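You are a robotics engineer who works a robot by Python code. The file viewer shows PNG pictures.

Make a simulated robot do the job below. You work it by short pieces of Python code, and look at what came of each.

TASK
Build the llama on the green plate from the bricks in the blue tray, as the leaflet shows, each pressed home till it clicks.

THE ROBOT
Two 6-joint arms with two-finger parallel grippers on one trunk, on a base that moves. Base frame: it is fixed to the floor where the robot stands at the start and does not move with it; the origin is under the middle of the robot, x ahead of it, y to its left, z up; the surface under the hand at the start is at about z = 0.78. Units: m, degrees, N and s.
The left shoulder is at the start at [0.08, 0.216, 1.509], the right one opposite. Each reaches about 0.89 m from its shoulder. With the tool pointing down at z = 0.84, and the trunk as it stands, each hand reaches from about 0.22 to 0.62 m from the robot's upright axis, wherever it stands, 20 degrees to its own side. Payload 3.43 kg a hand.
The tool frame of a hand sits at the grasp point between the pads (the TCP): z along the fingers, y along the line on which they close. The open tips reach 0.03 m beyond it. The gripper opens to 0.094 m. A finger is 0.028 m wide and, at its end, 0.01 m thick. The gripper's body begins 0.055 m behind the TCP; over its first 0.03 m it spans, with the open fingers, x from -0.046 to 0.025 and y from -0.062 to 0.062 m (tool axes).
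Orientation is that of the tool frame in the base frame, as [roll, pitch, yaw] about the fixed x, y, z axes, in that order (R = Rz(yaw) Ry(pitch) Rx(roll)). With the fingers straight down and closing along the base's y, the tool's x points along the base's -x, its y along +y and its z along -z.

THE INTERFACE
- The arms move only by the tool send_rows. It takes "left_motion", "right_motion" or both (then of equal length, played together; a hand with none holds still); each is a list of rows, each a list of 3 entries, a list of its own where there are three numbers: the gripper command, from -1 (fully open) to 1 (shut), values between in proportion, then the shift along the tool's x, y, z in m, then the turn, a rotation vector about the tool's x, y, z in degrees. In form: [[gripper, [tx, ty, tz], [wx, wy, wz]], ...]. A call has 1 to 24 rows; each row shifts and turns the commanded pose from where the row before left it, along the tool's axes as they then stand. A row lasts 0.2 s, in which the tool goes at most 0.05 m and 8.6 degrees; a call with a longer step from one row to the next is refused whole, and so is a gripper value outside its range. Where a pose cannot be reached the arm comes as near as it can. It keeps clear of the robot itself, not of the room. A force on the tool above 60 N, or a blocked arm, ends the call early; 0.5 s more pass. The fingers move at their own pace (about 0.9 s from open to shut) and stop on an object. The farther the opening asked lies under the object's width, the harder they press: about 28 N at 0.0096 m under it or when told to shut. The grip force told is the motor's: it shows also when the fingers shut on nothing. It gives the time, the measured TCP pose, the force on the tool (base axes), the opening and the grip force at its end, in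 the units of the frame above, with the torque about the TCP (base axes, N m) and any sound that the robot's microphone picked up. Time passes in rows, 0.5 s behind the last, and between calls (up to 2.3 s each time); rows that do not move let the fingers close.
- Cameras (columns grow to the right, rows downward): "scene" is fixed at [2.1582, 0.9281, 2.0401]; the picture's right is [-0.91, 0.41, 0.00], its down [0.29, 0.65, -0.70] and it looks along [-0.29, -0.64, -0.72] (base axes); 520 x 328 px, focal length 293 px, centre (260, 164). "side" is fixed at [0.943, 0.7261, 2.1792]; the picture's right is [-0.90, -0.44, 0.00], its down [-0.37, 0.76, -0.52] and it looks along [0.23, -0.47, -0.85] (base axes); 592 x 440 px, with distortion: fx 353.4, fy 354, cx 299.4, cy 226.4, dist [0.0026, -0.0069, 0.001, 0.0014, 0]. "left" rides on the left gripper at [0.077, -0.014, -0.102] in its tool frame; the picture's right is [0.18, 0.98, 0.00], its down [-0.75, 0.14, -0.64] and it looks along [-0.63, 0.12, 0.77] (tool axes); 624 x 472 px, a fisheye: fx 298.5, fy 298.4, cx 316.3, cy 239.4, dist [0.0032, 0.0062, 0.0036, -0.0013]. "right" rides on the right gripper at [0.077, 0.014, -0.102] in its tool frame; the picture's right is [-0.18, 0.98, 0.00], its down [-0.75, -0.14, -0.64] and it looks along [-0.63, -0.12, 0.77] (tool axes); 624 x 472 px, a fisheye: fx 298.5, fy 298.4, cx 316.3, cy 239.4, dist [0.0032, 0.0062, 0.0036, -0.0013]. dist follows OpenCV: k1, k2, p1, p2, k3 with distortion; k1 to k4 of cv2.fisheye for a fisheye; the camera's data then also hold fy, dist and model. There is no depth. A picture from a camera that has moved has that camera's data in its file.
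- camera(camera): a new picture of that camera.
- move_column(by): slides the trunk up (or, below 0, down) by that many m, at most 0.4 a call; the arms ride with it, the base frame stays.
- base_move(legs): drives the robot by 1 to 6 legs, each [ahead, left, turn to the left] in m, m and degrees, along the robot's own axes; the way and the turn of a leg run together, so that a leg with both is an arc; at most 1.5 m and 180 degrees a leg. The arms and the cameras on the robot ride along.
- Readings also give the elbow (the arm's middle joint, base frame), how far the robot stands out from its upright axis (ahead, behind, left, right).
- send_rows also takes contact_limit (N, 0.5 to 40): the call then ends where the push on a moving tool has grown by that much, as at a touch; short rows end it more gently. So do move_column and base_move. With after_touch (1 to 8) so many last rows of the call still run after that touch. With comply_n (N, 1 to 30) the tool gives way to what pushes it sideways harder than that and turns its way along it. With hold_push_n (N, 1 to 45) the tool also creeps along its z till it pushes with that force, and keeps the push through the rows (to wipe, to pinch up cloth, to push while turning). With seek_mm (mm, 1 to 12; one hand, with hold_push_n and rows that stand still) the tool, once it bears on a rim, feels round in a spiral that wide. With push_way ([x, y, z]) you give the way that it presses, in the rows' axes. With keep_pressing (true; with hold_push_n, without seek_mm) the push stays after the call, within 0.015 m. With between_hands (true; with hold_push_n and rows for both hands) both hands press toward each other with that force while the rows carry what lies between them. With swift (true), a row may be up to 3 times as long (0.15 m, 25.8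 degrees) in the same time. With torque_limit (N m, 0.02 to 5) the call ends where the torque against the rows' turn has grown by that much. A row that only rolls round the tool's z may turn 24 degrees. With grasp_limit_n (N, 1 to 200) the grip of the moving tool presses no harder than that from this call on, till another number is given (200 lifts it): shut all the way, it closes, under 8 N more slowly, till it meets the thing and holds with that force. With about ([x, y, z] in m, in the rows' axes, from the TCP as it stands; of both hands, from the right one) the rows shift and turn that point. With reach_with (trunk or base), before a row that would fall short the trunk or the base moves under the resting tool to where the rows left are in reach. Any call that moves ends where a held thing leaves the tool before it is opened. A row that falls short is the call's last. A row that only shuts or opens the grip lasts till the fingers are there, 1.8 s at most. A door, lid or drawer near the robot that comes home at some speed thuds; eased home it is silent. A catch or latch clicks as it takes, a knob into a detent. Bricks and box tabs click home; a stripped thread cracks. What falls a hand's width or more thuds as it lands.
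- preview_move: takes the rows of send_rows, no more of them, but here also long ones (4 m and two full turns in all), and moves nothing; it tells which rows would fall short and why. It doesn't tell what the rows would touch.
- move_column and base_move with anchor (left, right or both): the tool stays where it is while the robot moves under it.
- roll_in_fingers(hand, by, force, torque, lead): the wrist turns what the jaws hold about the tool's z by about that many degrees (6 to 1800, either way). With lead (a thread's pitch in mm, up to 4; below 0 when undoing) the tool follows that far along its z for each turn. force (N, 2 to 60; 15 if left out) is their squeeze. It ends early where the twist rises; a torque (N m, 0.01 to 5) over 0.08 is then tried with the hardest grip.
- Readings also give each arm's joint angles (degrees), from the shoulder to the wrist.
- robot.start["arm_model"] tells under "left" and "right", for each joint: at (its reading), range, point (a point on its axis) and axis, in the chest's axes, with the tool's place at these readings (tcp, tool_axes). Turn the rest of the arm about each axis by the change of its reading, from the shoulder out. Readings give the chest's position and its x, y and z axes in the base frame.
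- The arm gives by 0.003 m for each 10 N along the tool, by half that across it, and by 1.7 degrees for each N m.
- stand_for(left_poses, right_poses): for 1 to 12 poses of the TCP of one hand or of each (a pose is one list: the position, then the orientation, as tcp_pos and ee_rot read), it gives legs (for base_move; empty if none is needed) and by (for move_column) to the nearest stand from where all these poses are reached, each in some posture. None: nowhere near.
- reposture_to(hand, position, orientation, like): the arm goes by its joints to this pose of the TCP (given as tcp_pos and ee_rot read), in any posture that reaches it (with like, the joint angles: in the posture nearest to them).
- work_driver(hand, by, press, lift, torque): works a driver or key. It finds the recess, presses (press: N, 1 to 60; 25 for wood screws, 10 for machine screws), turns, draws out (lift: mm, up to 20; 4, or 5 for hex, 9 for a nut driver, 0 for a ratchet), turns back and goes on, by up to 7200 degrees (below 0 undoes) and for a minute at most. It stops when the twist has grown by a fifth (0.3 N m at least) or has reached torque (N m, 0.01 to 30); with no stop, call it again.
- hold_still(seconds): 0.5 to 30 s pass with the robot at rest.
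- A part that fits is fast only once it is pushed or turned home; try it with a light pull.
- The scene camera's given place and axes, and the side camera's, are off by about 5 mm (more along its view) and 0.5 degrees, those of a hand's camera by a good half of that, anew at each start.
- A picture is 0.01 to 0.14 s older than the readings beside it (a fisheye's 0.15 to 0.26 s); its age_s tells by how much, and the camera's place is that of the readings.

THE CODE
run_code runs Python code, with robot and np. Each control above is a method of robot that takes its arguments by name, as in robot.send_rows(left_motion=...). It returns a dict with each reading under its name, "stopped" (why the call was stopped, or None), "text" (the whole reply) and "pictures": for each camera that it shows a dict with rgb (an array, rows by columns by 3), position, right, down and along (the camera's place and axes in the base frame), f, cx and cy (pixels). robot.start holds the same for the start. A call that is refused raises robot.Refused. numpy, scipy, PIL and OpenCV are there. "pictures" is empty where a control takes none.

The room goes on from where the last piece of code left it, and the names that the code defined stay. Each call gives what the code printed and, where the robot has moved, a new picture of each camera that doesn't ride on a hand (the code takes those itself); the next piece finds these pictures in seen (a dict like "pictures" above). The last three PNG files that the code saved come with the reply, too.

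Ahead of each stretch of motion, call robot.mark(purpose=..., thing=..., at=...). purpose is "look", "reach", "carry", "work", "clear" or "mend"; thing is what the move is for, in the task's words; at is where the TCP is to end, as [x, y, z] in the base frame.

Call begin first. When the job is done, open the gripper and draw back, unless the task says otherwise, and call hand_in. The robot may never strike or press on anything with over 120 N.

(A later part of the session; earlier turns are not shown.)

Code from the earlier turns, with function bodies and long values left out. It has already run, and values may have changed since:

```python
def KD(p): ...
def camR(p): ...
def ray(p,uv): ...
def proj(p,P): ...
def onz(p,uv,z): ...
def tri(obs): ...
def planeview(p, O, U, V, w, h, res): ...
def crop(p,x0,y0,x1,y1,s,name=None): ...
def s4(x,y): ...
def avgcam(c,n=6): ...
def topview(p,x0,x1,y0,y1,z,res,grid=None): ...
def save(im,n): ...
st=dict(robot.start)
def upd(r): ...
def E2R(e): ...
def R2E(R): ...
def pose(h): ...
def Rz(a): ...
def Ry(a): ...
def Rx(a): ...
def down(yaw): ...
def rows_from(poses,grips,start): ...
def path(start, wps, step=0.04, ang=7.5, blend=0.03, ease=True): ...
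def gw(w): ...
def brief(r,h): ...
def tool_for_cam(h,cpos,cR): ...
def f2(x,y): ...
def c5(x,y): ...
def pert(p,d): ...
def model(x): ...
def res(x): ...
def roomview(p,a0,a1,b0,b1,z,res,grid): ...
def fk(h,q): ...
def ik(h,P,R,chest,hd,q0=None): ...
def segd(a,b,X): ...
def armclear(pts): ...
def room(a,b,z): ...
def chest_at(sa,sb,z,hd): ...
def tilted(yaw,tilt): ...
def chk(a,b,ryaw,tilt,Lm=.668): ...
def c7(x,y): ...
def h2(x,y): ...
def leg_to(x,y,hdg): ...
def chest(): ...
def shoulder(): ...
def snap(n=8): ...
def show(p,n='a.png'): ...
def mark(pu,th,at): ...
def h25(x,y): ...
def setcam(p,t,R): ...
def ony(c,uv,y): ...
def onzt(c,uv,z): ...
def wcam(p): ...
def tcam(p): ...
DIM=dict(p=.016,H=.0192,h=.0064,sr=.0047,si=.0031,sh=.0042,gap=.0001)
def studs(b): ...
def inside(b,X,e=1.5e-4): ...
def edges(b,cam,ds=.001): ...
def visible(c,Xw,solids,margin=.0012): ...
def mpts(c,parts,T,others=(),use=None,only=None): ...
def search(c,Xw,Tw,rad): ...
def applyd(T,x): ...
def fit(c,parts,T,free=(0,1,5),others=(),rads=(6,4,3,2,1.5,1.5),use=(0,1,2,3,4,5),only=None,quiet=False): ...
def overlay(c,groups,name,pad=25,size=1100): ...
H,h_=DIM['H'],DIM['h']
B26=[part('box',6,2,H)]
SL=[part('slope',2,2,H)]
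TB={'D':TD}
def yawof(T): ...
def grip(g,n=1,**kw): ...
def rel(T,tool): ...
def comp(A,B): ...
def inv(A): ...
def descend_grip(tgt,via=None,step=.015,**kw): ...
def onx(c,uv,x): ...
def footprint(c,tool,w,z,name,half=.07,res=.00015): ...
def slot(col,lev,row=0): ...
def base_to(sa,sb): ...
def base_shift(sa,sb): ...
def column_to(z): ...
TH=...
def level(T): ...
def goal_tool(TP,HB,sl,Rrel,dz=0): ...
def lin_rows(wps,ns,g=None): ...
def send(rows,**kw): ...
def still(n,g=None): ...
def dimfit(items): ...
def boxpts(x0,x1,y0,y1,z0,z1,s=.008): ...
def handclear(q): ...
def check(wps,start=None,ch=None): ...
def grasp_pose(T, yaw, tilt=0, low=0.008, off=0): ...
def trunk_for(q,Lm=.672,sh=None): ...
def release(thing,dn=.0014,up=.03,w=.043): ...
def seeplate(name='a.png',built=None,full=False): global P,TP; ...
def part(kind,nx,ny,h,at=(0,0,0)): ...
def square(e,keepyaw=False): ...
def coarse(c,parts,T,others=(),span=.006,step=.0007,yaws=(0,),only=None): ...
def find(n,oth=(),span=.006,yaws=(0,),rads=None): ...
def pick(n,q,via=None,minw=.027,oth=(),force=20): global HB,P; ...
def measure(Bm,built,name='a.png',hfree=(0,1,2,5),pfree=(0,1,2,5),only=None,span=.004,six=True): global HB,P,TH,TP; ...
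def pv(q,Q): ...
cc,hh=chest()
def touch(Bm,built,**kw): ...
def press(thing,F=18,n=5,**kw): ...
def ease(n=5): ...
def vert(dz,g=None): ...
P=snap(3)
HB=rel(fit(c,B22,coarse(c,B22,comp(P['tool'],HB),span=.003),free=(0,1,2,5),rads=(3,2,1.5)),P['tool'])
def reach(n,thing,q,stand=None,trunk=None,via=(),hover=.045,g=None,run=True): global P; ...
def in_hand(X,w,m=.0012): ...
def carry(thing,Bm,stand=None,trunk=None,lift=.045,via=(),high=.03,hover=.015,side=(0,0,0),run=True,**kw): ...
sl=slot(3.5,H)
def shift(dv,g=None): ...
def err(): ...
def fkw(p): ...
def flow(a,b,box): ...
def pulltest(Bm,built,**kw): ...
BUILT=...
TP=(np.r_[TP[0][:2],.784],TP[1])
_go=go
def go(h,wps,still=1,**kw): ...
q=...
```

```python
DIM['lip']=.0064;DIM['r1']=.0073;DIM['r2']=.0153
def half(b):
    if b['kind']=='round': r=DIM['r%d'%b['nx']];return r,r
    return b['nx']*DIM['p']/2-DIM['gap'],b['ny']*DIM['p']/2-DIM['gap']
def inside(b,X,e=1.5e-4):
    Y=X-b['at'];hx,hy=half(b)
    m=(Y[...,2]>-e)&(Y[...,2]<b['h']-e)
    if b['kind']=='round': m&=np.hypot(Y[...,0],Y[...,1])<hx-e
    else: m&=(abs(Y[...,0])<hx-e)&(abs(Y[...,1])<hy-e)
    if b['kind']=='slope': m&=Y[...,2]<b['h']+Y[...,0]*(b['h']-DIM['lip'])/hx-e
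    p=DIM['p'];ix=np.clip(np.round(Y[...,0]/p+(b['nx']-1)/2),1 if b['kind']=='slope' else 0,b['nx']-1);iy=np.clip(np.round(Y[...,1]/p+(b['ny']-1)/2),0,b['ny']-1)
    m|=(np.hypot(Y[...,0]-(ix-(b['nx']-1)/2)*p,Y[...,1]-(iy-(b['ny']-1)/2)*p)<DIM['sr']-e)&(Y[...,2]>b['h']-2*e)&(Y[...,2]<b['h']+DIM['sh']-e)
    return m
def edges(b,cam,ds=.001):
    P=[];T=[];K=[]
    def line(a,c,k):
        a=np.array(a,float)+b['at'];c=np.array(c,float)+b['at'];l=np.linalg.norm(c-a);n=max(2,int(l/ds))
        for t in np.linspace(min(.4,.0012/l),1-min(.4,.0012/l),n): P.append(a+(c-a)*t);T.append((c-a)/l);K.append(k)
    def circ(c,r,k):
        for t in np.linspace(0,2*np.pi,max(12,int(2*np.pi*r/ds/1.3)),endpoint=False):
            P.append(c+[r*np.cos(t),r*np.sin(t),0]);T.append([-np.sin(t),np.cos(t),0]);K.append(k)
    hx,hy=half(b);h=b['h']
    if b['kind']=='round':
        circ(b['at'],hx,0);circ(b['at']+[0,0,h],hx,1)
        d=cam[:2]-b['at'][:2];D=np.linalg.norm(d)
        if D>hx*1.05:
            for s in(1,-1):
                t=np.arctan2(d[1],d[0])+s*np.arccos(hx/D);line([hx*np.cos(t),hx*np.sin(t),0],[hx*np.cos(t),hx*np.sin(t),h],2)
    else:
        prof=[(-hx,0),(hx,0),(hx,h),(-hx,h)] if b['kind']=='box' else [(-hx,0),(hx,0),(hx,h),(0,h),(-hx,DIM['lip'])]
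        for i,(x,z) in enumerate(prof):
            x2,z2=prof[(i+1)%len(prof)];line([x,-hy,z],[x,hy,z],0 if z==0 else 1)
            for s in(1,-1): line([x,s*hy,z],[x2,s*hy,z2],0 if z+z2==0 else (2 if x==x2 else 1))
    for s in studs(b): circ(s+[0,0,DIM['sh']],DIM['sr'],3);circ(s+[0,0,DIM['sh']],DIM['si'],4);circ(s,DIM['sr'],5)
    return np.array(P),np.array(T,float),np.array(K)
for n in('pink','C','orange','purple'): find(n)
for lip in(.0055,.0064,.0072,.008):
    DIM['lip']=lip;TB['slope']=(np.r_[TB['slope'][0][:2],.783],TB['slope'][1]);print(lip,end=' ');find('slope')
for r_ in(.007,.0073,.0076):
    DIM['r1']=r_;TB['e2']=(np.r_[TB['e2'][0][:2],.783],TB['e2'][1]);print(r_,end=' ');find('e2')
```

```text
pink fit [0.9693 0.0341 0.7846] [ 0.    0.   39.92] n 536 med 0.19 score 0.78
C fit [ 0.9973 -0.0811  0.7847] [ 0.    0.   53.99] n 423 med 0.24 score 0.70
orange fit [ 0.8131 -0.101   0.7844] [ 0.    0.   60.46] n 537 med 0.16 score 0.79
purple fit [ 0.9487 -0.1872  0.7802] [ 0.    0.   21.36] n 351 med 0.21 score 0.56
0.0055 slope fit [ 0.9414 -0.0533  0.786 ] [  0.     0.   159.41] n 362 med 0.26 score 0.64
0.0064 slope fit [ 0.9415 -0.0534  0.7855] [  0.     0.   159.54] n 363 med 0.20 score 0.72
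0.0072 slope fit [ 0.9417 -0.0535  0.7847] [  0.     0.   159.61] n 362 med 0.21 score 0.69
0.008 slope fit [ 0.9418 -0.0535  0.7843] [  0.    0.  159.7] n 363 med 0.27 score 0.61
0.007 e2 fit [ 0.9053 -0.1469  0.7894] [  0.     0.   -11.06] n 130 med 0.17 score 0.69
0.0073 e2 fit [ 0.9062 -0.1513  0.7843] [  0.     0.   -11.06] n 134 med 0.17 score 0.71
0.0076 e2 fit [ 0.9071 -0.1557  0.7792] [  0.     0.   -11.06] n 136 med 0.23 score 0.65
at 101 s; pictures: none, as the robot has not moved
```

```python
DIM['lip']=.0066;DIM['r1']=.0073;find('slope');TB['e2']=(np.array([.9062,-.1513,.7825]),TB['e2'][1])
q=grasp_pose(TB['slope'],yawof(TB['slope'])-180,0,.0045,.004)
if go('right',[q],preview=True): ok=pick('slope',q,[(q[0]+[0,0,.025],q[1])])
```

```text
slope fit [ 0.9416 -0.0534  0.7853] [  0.     0.   159.56] n 363 med 0.19 score 0.72
3 every row is in reach | forearm axis to leaflet 0.112
stopped: None | t 103.2 pos [0.9368, -0.0525, 0.8201] rot [-179.8, 0.3, 159.7] F [0.2, 0.2, 0.8] T [0.02, -0.03, 0.02] w 0.0428 gf 0.0
    {'left_mean force': [0.08, -0.09, 0.14], 'right_mean force': [0.53, -0.26, 0.1], "right joints allow a turn about the tool's z of": [140.0, -200.0]}
slope fit [ 0.9429 -0.0537  0.7824] [  0.    0.  159.4] n 331 med 0.24 score 0.65
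between fingers [-5.9078  1.1627 37.7548]
stopped: None | t 104.7 pos [0.9371, -0.0525, 0.82] rot [179.7, 0.3, 159.5] F [0.6, 0.1, 0.8] T [0.02, -0.03, -0.01] w 0.0309 gf 16.3
    {'left_mean force': [0.18, 0.05, 0.08], 'right_mean force': [-0.01, -0.02, 0.39], "right joints allow a turn about the tool's z of": [140.0, -200.0]}
fit [ 0.9427 -0.0547  0.7824] [ -0.3    0.   159.51] n 209 med 0.22 score 0.61
in hand [-5.8496 -0.2971 37.5855] [  -0.0001   -0.3001 -179.9867]
at 105 s; pictures: scene, side, a.png
```

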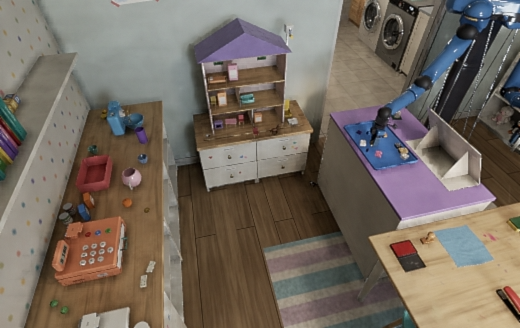

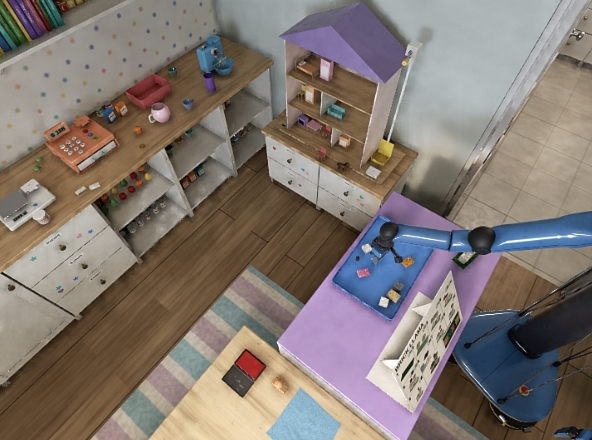

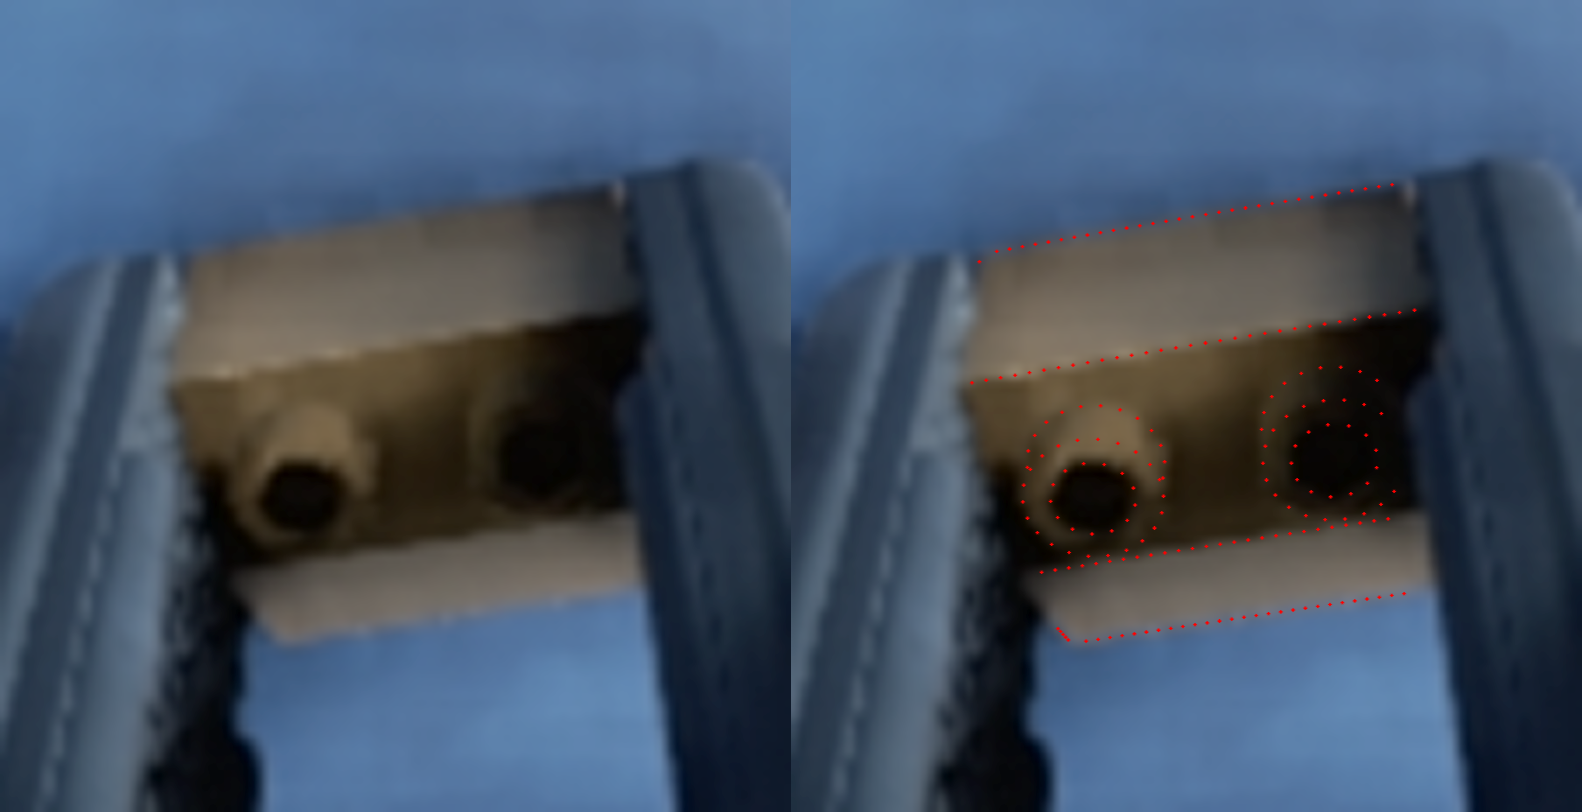

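```python
def floor_at(names,X):
    zs=[]
    for n in names:
        T=find(n)
        if fit.last['score']>.6 and len(fit.last['P'])>250: zs.append(T[0][2])
    print('floor',np.round(zs,4));return np.mean(zs)
zf=floor_at(('pink','C','orange'),None)
c=wcam(P);T=comp(P['tool'],HB)
def slide_to_z(c,T,z):
    m=T[0]+[0,0,.015];d=m-c['position'];return T[0]+d*(z-T[0][2])/d[2],T[1]
for z in(.7824,.7835,.7845,.7855): T2=fit(c,SL,slide_to_z(c,T,z),rads=(2,1.5,1.5));print(rel(T2,P['tool'])[0])
```

```text
pink fit [0.9703 0.0344 0.7833] [ 0.   0.  39.6] n 527 med 0.21 score 0.74
C fit [ 1.0031 -0.0842  0.7771] [ 0.   0.  54.8] n 88 med 0.20 score 0.73
orange fit [ 0.8134 -0.1001  0.7826] [ 0.    0.   60.09] n 478 med 0.15 score 0.80
floor [0.7833 0.7826]
fit [ 0.9428 -0.0547  0.7824] [ -0.3    0.   159.52] n 209 med 0.23 score 0.61
[-0.0059 -0.0003  0.0376]
fit [ 0.9422 -0.0542  0.7835] [ -0.3    0.   159.41] n 207 med 0.26 score 0.56
[-0.0052 -0.      0.0365]
fit [ 0.9418 -0.0538  0.7845] [ -0.3   0.  159.2] n 206 med 0.37 score 0.46
[-0.0046  0.0002  0.0355]
fit [ 0.9413 -0.0534  0.7855] [ -0.3    0.   159.04] n 216 med 0.49 score 0.37
[-0.0041  0.0005  0.0345]
at 105 s; pictures: none, as the robot has not moved
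```

```python
HB=(np.array([-.0056,-.0002,.0372]),HB[1])
sl=slot(.5,2*H);Rrel=Rz(0)
carry('tan slope brick (tail)',SL,(.34,-.105),1.39,via=[(room(.80,.0,.88),down(20))],high=.028,hfree=(0,1,5))
```

```text
hand clear 0.106 forearm axis 0.122 ikerr 0.0 min pitch -8.7 min elbow 47 end q [  69.   -9.    0.  117.    0. -109.  -73.]
hand clear 0.179 forearm axis 0.243 ikerr 0.0 min pitch -9.6 min elbow 111 end q [  69.  -10.    0.  111.    0. -102.  -73.]
stopped: None | t 105.9 pos [0.9371, -0.0524, 0.8645] rot [179.8, 0.3, 159.5] F [0.7, -0.4, -0.4] T [0.0, -0.02, -0.02] w 0.0309 gf 16.9
chest [0.131, -0.1202, 1.3911]
13 every row is in reach | forearm axis to leaflet 0.122
stopped: None | t 109.0 pos [0.6507, -0.1965, 0.8899] rot [-179.9, 0.2, -115.1] F [-0.3, 0.0, -1.1] T [-0.01, 0.0, 0.0] w 0.0309 gf 16.3
    {"right joints allow a turn about the tool's z of": [240.0, -90.0]}
stopped: None | t 110.5 pos [0.6028, -0.2114, 0.8917] rot [-179.8, 0.3, -115.2] F [0.1, 0.2, 1.2] T [-0.01, -0.01, -0.02] w 0.0309 gf 15.9
shoulder [ 0.3373 -0.108   1.389 ] 72.09651271409506
2 every row is in reach | forearm axis to leaflet 0.245
stopped: None | t 111.8 pos [0.6074, -0.2083, 0.8728] rot [-179.9, 0.2, -115.2] F [0.5, 0.7, -0.4] T [-0.01, -0.01, -0.01] w 0.0309 gf 15.8
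    {'left_mean force': [-0.34, 0.25, 0.03], 'right_mean force': [0.25, -0.2, -0.41], "right joints allow a turn about the tool's z of": [240.0, -100.0]}
fit [ 0.6101 -0.2032  0.8356] [   0.1    -0.1  -115.35] n 208 med 0.30 score 0.62
fit [ 0.61   -0.2033  0.836 ] [  -0.01    0.06 -115.29] n 208 med 0.25 score 0.63
fit [ 0.5865 -0.2455  0.7841] [   0.      0.   -114.74] n 1448 med 0.29 score 0.62
fit [ 0.5864 -0.2455  0.7841] [  -0.2    -0.08 -114.76] n 1438 med 0.27 score 0.63
in hand [-5.596  -0.2316 37.2   ] [  0.0005  -0.3004 179.8515] | off slot mm [-0.2324  3.7574 13.1269] [ 0.1    -0.1001 -0.6059]
at 112 s; pictures: scene, side, a.png
```

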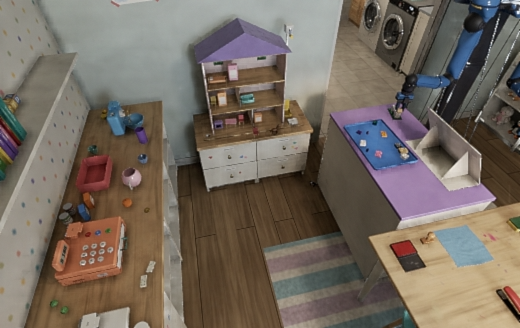

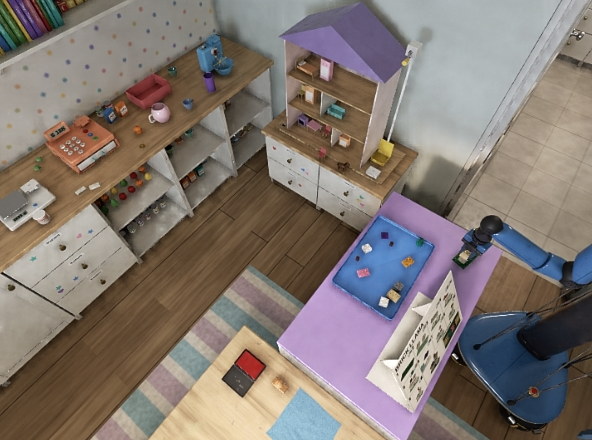

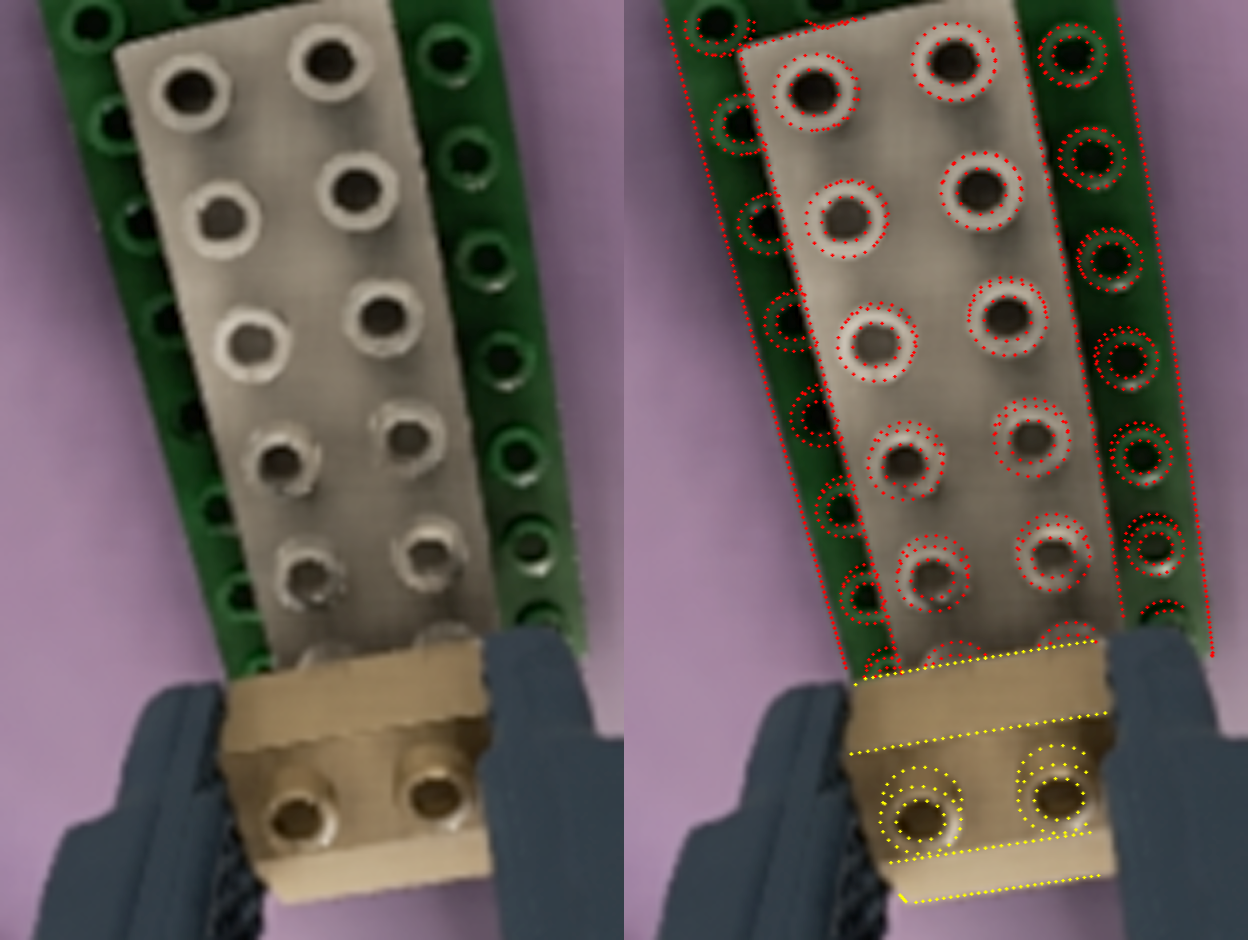

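```python
def touch(Bm,built,**kw):
    h0=(comp(pose('right'),HB)[0]-TP[0]-TP[1]@sl)[2]
    w=[goal_tool(TP,HB,sl,Rrel,.0075 if h0>.009 else .0065),goal_tool(TP,HB,sl,Rrel,-.001)]
    r=send(lin_rows(w,[max(1,int(np.ceil((h0-.0075)/.005))),6]),contact_limit=3.5)
    measure(Bm,built,six=False,span=.002,**kw);e=rel(TH,TP)
    return np.linalg.norm((e[0]-sl)[:2])<.0011 and abs(R2E(e[1]@Rrel.T)[2])<2
if touch(SL,BUILT,hfree=(0,1,5)):
    r=press('tan slope brick (tail)',16,5)
    measure(SL,BUILT,span=.002,hfree=(0,1,5))
```

```text
stopped: stopped in row 8 (right hand): the force on the tool changed by as much as was asked; the commanded pose now lies on the row's line, as far along as the tool got | t 113.9 pos [0.6056, -0.206, 0.8622] rot [-179.8, 0.1, -114.3] F [-0.2, 0.2, -0.1] T [0.01, -0.03, 0.02] w 0.0309 gf 16.7
    {"right joints allow a turn about the tool's z of": [240.0, -90.0], 'stopped in row 8 (right hand)': "the force on the tool changed by as much as was asked; the commanded pose now lies on the row's line, as far along as the tool got"}
fit [ 0.6083 -0.201   0.825 ] [   0.2    -0.2  -114.34] n 207 med 0.28 score 0.60
fit [ 0.5883 -0.2447  0.7837] [   0.      0.   -114.75] n 1323 med 0.28 score 0.62
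in hand [-5.5771 -0.2686 37.2001] [  0.0003  -0.3    179.9596] | off slot mm [-0.0067 -0.0872  2.9075] [ 0.2002 -0.1998  0.4039]
stopped: None | t 115.0 pos [0.6037, -0.2065, 0.86] rot [179.8, 0.3, -114.2] F [-1.0, -0.9, 15.8] T [0.02, 0.15, -0.04] w 0.0304 gf 27.3
    {'left_mean force': [0.15, -0.07, 0.1], 'right_mean force': [-0.5, 0.12, 10.32], "right joints allow a turn about the tool's z of": [240.0, -90.0], 'heard': 'click'}
fit [ 0.6061 -0.2012  0.8228] [  -0.2    -0.   -114.19] n 203 med 0.30 score 0.60
fit [ 0.6062 -0.2011  0.8228] [  -0.16    0.28 -114.18] n 203 med 0.26 score 0.61
fit [ 0.5863 -0.245   0.7842] [   0.      0.   -114.49] n 1317 med 0.28 score 0.62
fit [ 0.5863 -0.2449  0.7841] [  -0.19    0.03 -114.49] n 1314 med 0.28 score 0.63
in hand [-5.614  -0.2005 37.2006] [   0.0001   -0.3001 -179.9933] | off slot mm [-0.0172 -0.1039  0.2305] [-0.1999 -0.0001  0.3009]
at 115 s; pictures: scene, side, a.png
```

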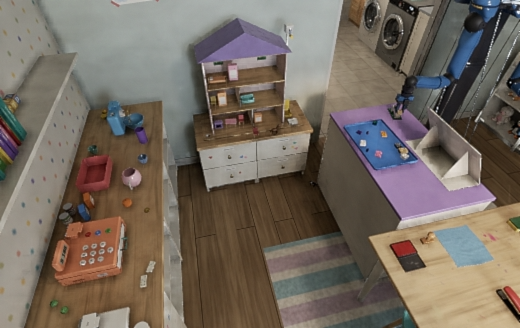

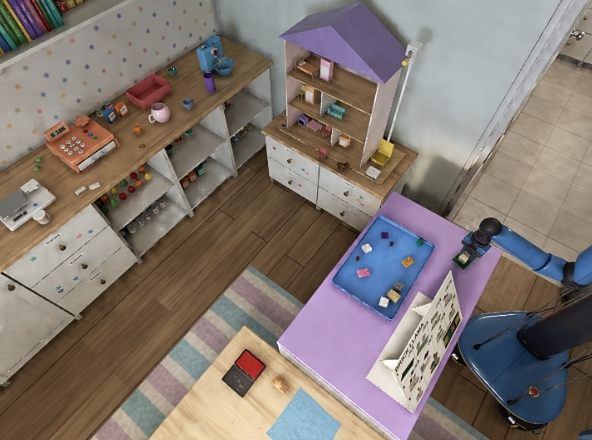

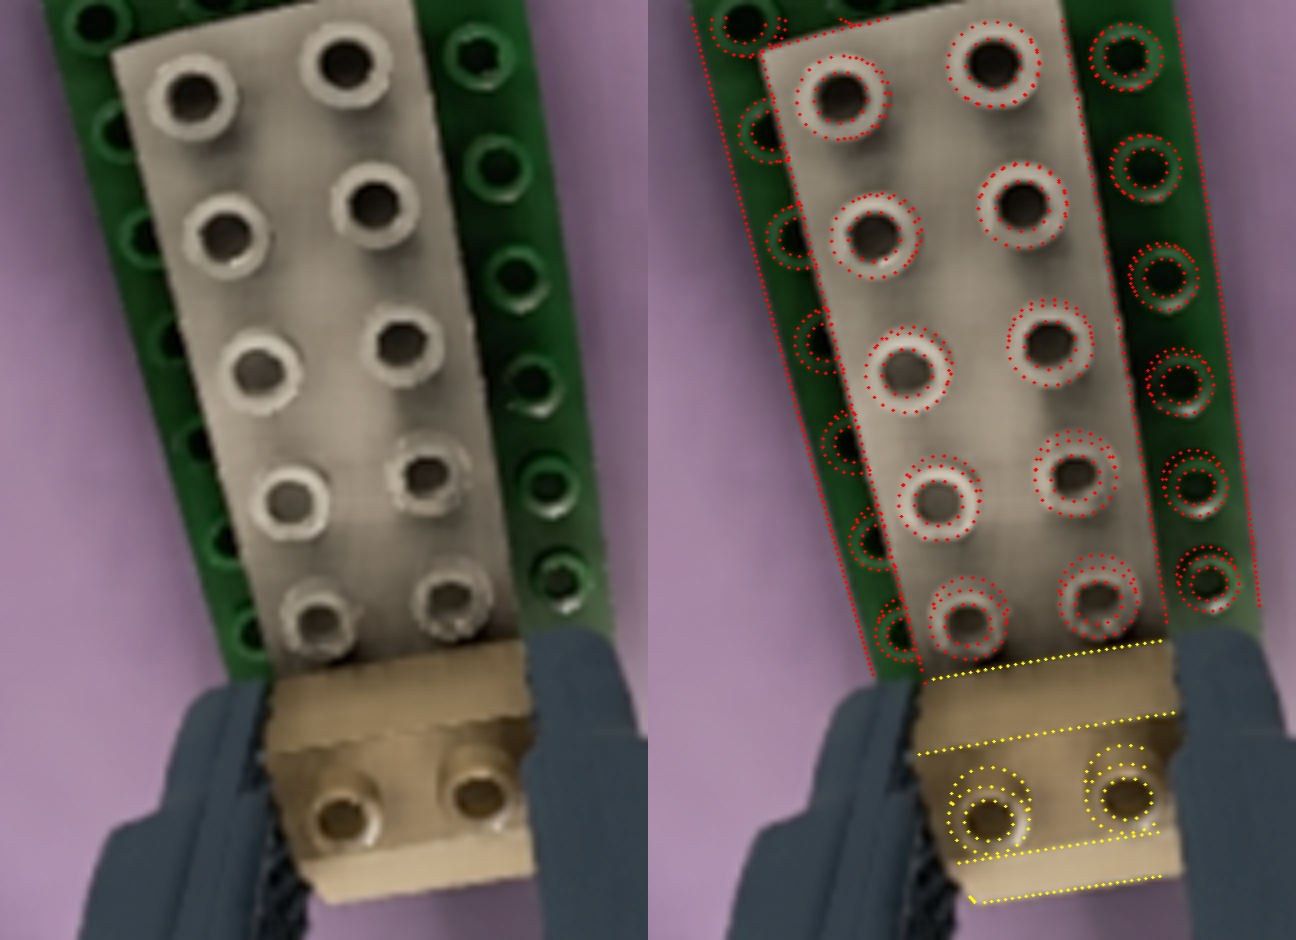

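```python
def pulltest(Bm,built,lift=.0018,**kw):
    z0=(rel(TH,TP)[0]-sl)[2];zp=fkw(P)[0][2]
    ease(4);F=st['right_wrist_force'][2]
    r=send([vert(lift+max(0,F)/2200)]+still(2))
    measure(Bm,built,six=False,span=.002,**kw);z1=(rel(TH,TP)[0]-sl)[2];up=fkw(P)[0][2]-zp
    pulltest.rise=float(np.clip(up+.0003,.0008,.003))
    print('pull: brick moved %.2f mm on the model, hand rose %.1f mm, Fz %.1f'%((z1-z0)*1000,up*1000,r['right_mean force'][2]))
    return abs(z1-z0)<.0004
if pulltest(SL,BUILT,lift=.0014,hfree=(0,1,5)):
    release('tan slope brick (tail)',dn=pulltest.rise,up=.034)
    BUILT=BUILT+[part('slope',2,2,H,slot(.5,2*H))];seeplate('c.png')
    TP=(np.r_[TP[0][:2],.784],TP[1])
    TB['pink']=(np.array([.970,.0346,.7828]),TB['pink'][1])
    q=grasp_pose(TB['pink'],yawof(TB['pink']),0,.002)
    if reach('pink','pink 2x3 plate (blanket)',q,(.386,-.10),1.21,[(room(.80,.02,.96),down(52))],hover=.035):
        q=grasp_pose(TB['pink'],yawof(TB['pink']),0,.002);check([q])
        footprint(wcam(P),q,st['right_width'],TB['pink'][0][2]+h_,'a.png')
```

```text
stopped: None | t 116.0 pos [0.6041, -0.2065, 0.8601] rot [179.8, 0.3, -114.2] F [-0.3, 0.8, 1.4] T [-0.03, -0.01, 0.01] w 0.0304 gf 27.5
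    {'left_mean force': [0.36, 0.44, -0.11], 'right_mean force': [-0.41, 0.01, 4.74], "right joints allow a turn about the tool's z of": [240.0, -90.0]}
stopped: None | t 116.7 pos [0.6036, -0.205, 0.8614] rot [179.7, 0.3, -114.2] F [-0.2, -0.2, -1.2] T [0.0, 0.02, 0.01] w 0.0304 gf 27.4
    {'left_mean force': [0.17, -0.23, 0.39], 'right_mean force': [-0.24, 0.04, -0.59], "right joints allow a turn about the tool's z of": [240.0, -90.0]}
fit [ 0.606  -0.1997  0.8242] [  -0.3    -0.   -114.16] n 203 med 0.28 score 0.60
fit [ 0.5862 -0.2434  0.7856] [   0.      0.   -114.49] n 1316 med 0.29 score 0.60
in hand [-5.6065 -0.2287 37.2004] [  -0.0001   -0.3003 -179.9649] | off slot mm [-0.0065 -0.0666  0.2332] [-0.2999 -0.0001  0.327 ]
pull: brick moved 0.00 mm on the model, hand rose 3.3 mm, Fz -0.6
stopped: None | t 118.5 pos [0.6049, -0.2065, 0.8936] rot [179.7, 0.3, -114.2] F [-0.3, -0.6, 0.5] T [0.01, -0.01, 0.0] w 0.0428 gf 0.1
    {"right joints allow a turn about the tool's z of": [240.0, -90.0]}
fit [ 0.5855 -0.2442  0.7841] [   0.      0.   -116.37] n 1864 med 0.72 score 0.13
hand clear 0.103 forearm axis 0.126 ikerr 11.1 min pitch -6.1 min elbow 41 end q [ 42.  57.   0.  41.  -0. -98. -21.]
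hand clear 0.157 forearm axis 0.081 ikerr 0.0 min pitch 57.2 min elbow 34 end q [ 42.  58.   0.  34.  -0. -92. -21.]
stopped: None | t 120.0 pos [0.6535, -0.2099, 0.8916] rot [179.5, 0.2, -114.2] F [0.1, 0.1, -0.2] T [-0.03, 0.03, 0.01] w 0.0428 gf 0.0
shoulder [ 0.39   -0.0999  1.39  ] 72.0837123393452
13 right hand would fall short: row 4, 5, 6 (row 4: joint 5 at its end (1 is at the shoulder); short by 0.036 m and 3.0 degrees; another posture of the arm reaches the last pose; with reach_with the robot looks for a place from which the rows are in reach) | forearm axis to leaflet 0.124
at 120 s; pictures: scene, side, a.png, c.png
```

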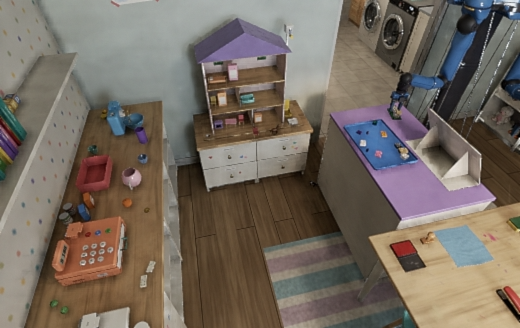

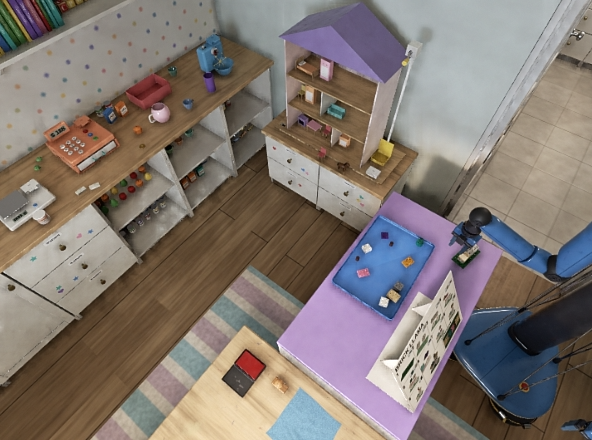

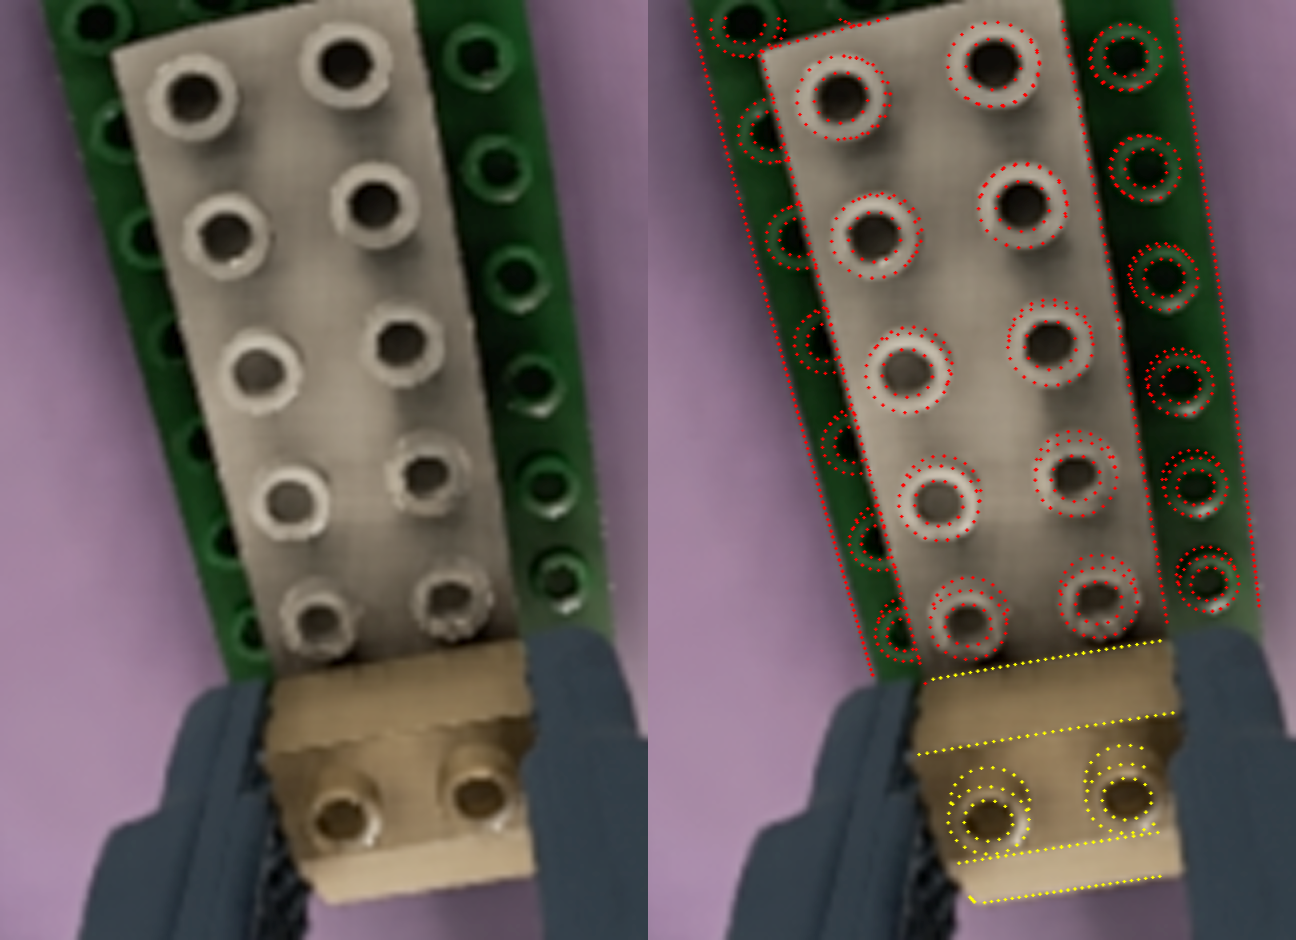

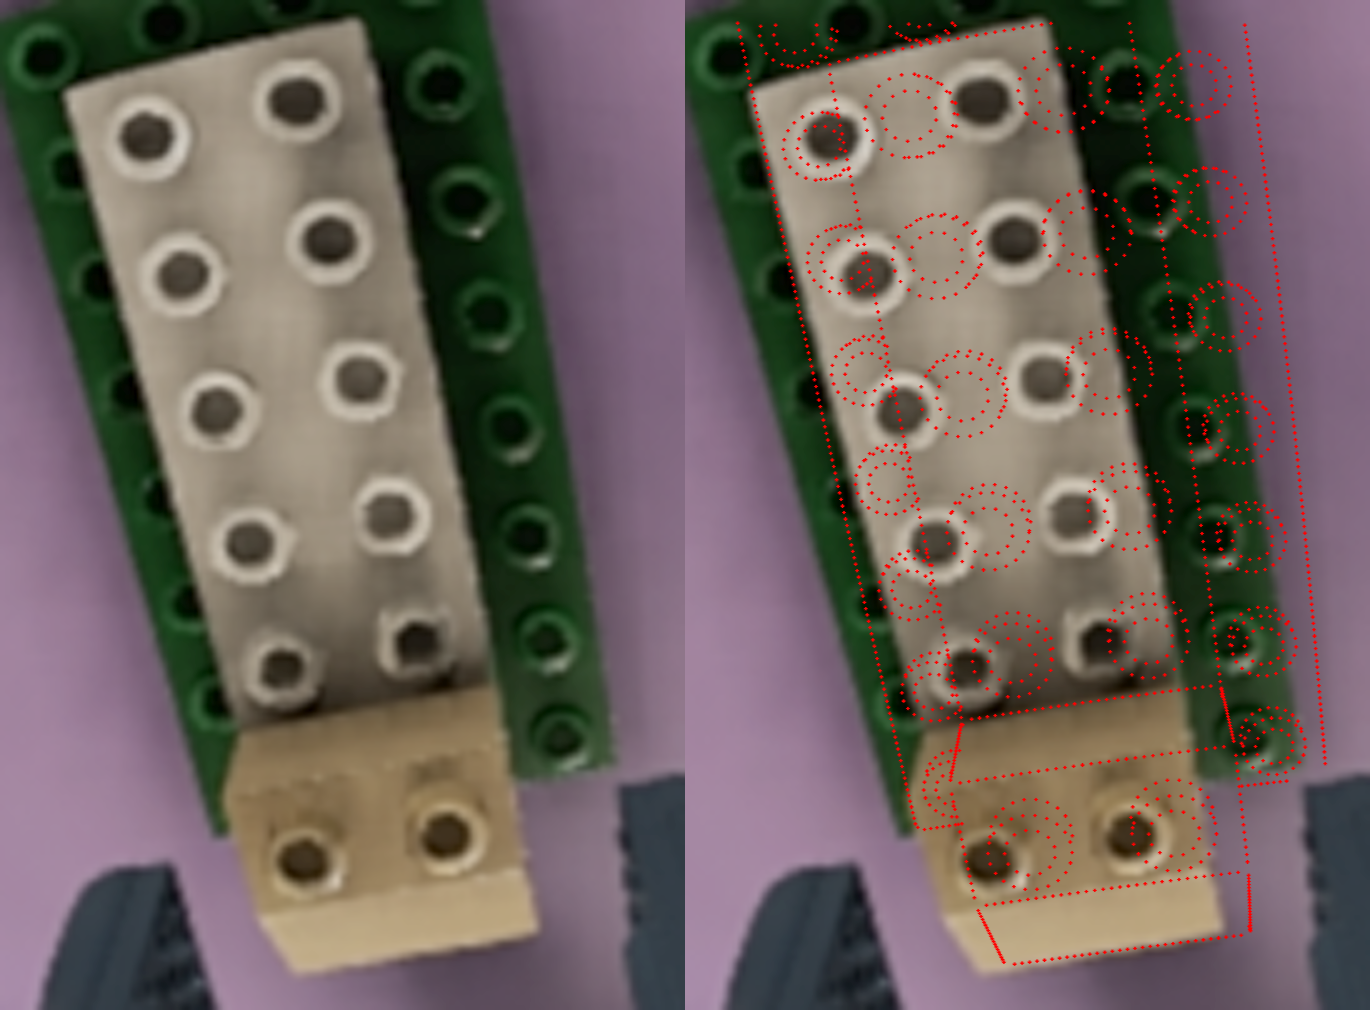

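```python
def seeplate(name='a.png',built=None,full=False,new=True):
    global P,TP
    built=built or BUILT
    if new: P=snap()
    c=wcam(P);TP=coarse(c,built,(np.r_[TP[0][:2],.7842],TP[1]),span=.009,step=.001,yaws=(-4,-2,0,2,4))
    TP=fit(c,built,TP,rads=(3,2),quiet=True);TP=fit(c,built,TP,free=(0,1,2,5),rads=(3,2,1.5,1.5))
    if full: fit(c,built,TP,free=range(6),rads=(2,1.5,1.5))
    overlay(c,[(built,TP)],name,10);TP=(np.r_[TP[0][:2],.784],TP[1])
seeplate('c.png',new=False)
if reach('pink','pink 2x3 plate (blanket)',q,None,1.21,[(room(.81,.03,.915),down(52))],hover=.035):
    q=grasp_pose(TB['pink'],yawof(TB['pink']),0,.002);check([q])
    footprint(wcam(P),q,st['right_width'],TB['pink'][0][2]+h_,'a.png')
```

```text
fit [ 0.5913 -0.2469  0.7841] [   0.      0.   -113.68] n 2227 med 0.28 score 0.64
hand clear 0.103 forearm axis 0.121 ikerr 0.0 min pitch -6.3 min elbow 43 end q [ 42.  56.   0.  43.  -0. -99. -21.]
hand clear 0.157 forearm axis 0.083 ikerr 0.0 min pitch 56.0 min elbow 37 end q [ 42.  56.   0.  37.  -0. -93. -21.]
13 every row is in reach | forearm axis to leaflet 0.121
stopped: None | t 123.4 pos [0.9679, 0.0349, 1.0314] rot [-179.8, 0.1, -140.5] F [0.5, 0.2, 0.4] T [-0.01, 0.0, 0.0] w 0.0428 gf 0.1
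    {"right joints allow a turn about the tool's z of": [190.0, -150.0]}
stopped: None | t 126.1 pos [0.9694, 0.0351, 0.8537] rot [-179.7, 0.2, -140.5] F [-0.5, 0.1, -0.6] T [0.02, -0.01, 0.02] w 0.0428 gf 0.1
chest [0.1326, -0.1374, 1.21]
pink fit [0.9699 0.0351 0.7831] [ 0.   0.  39.8] n 536 med 0.20 score 0.74
hand clear 0.156 forearm axis 0.080 ikerr 0.0 min pitch 56.8 min elbow 34 end q [ 42.  58.   0.  34.  -0. -92. -21.]
at 126 s; pictures: scene, side, c.png, b.png, a.png
```

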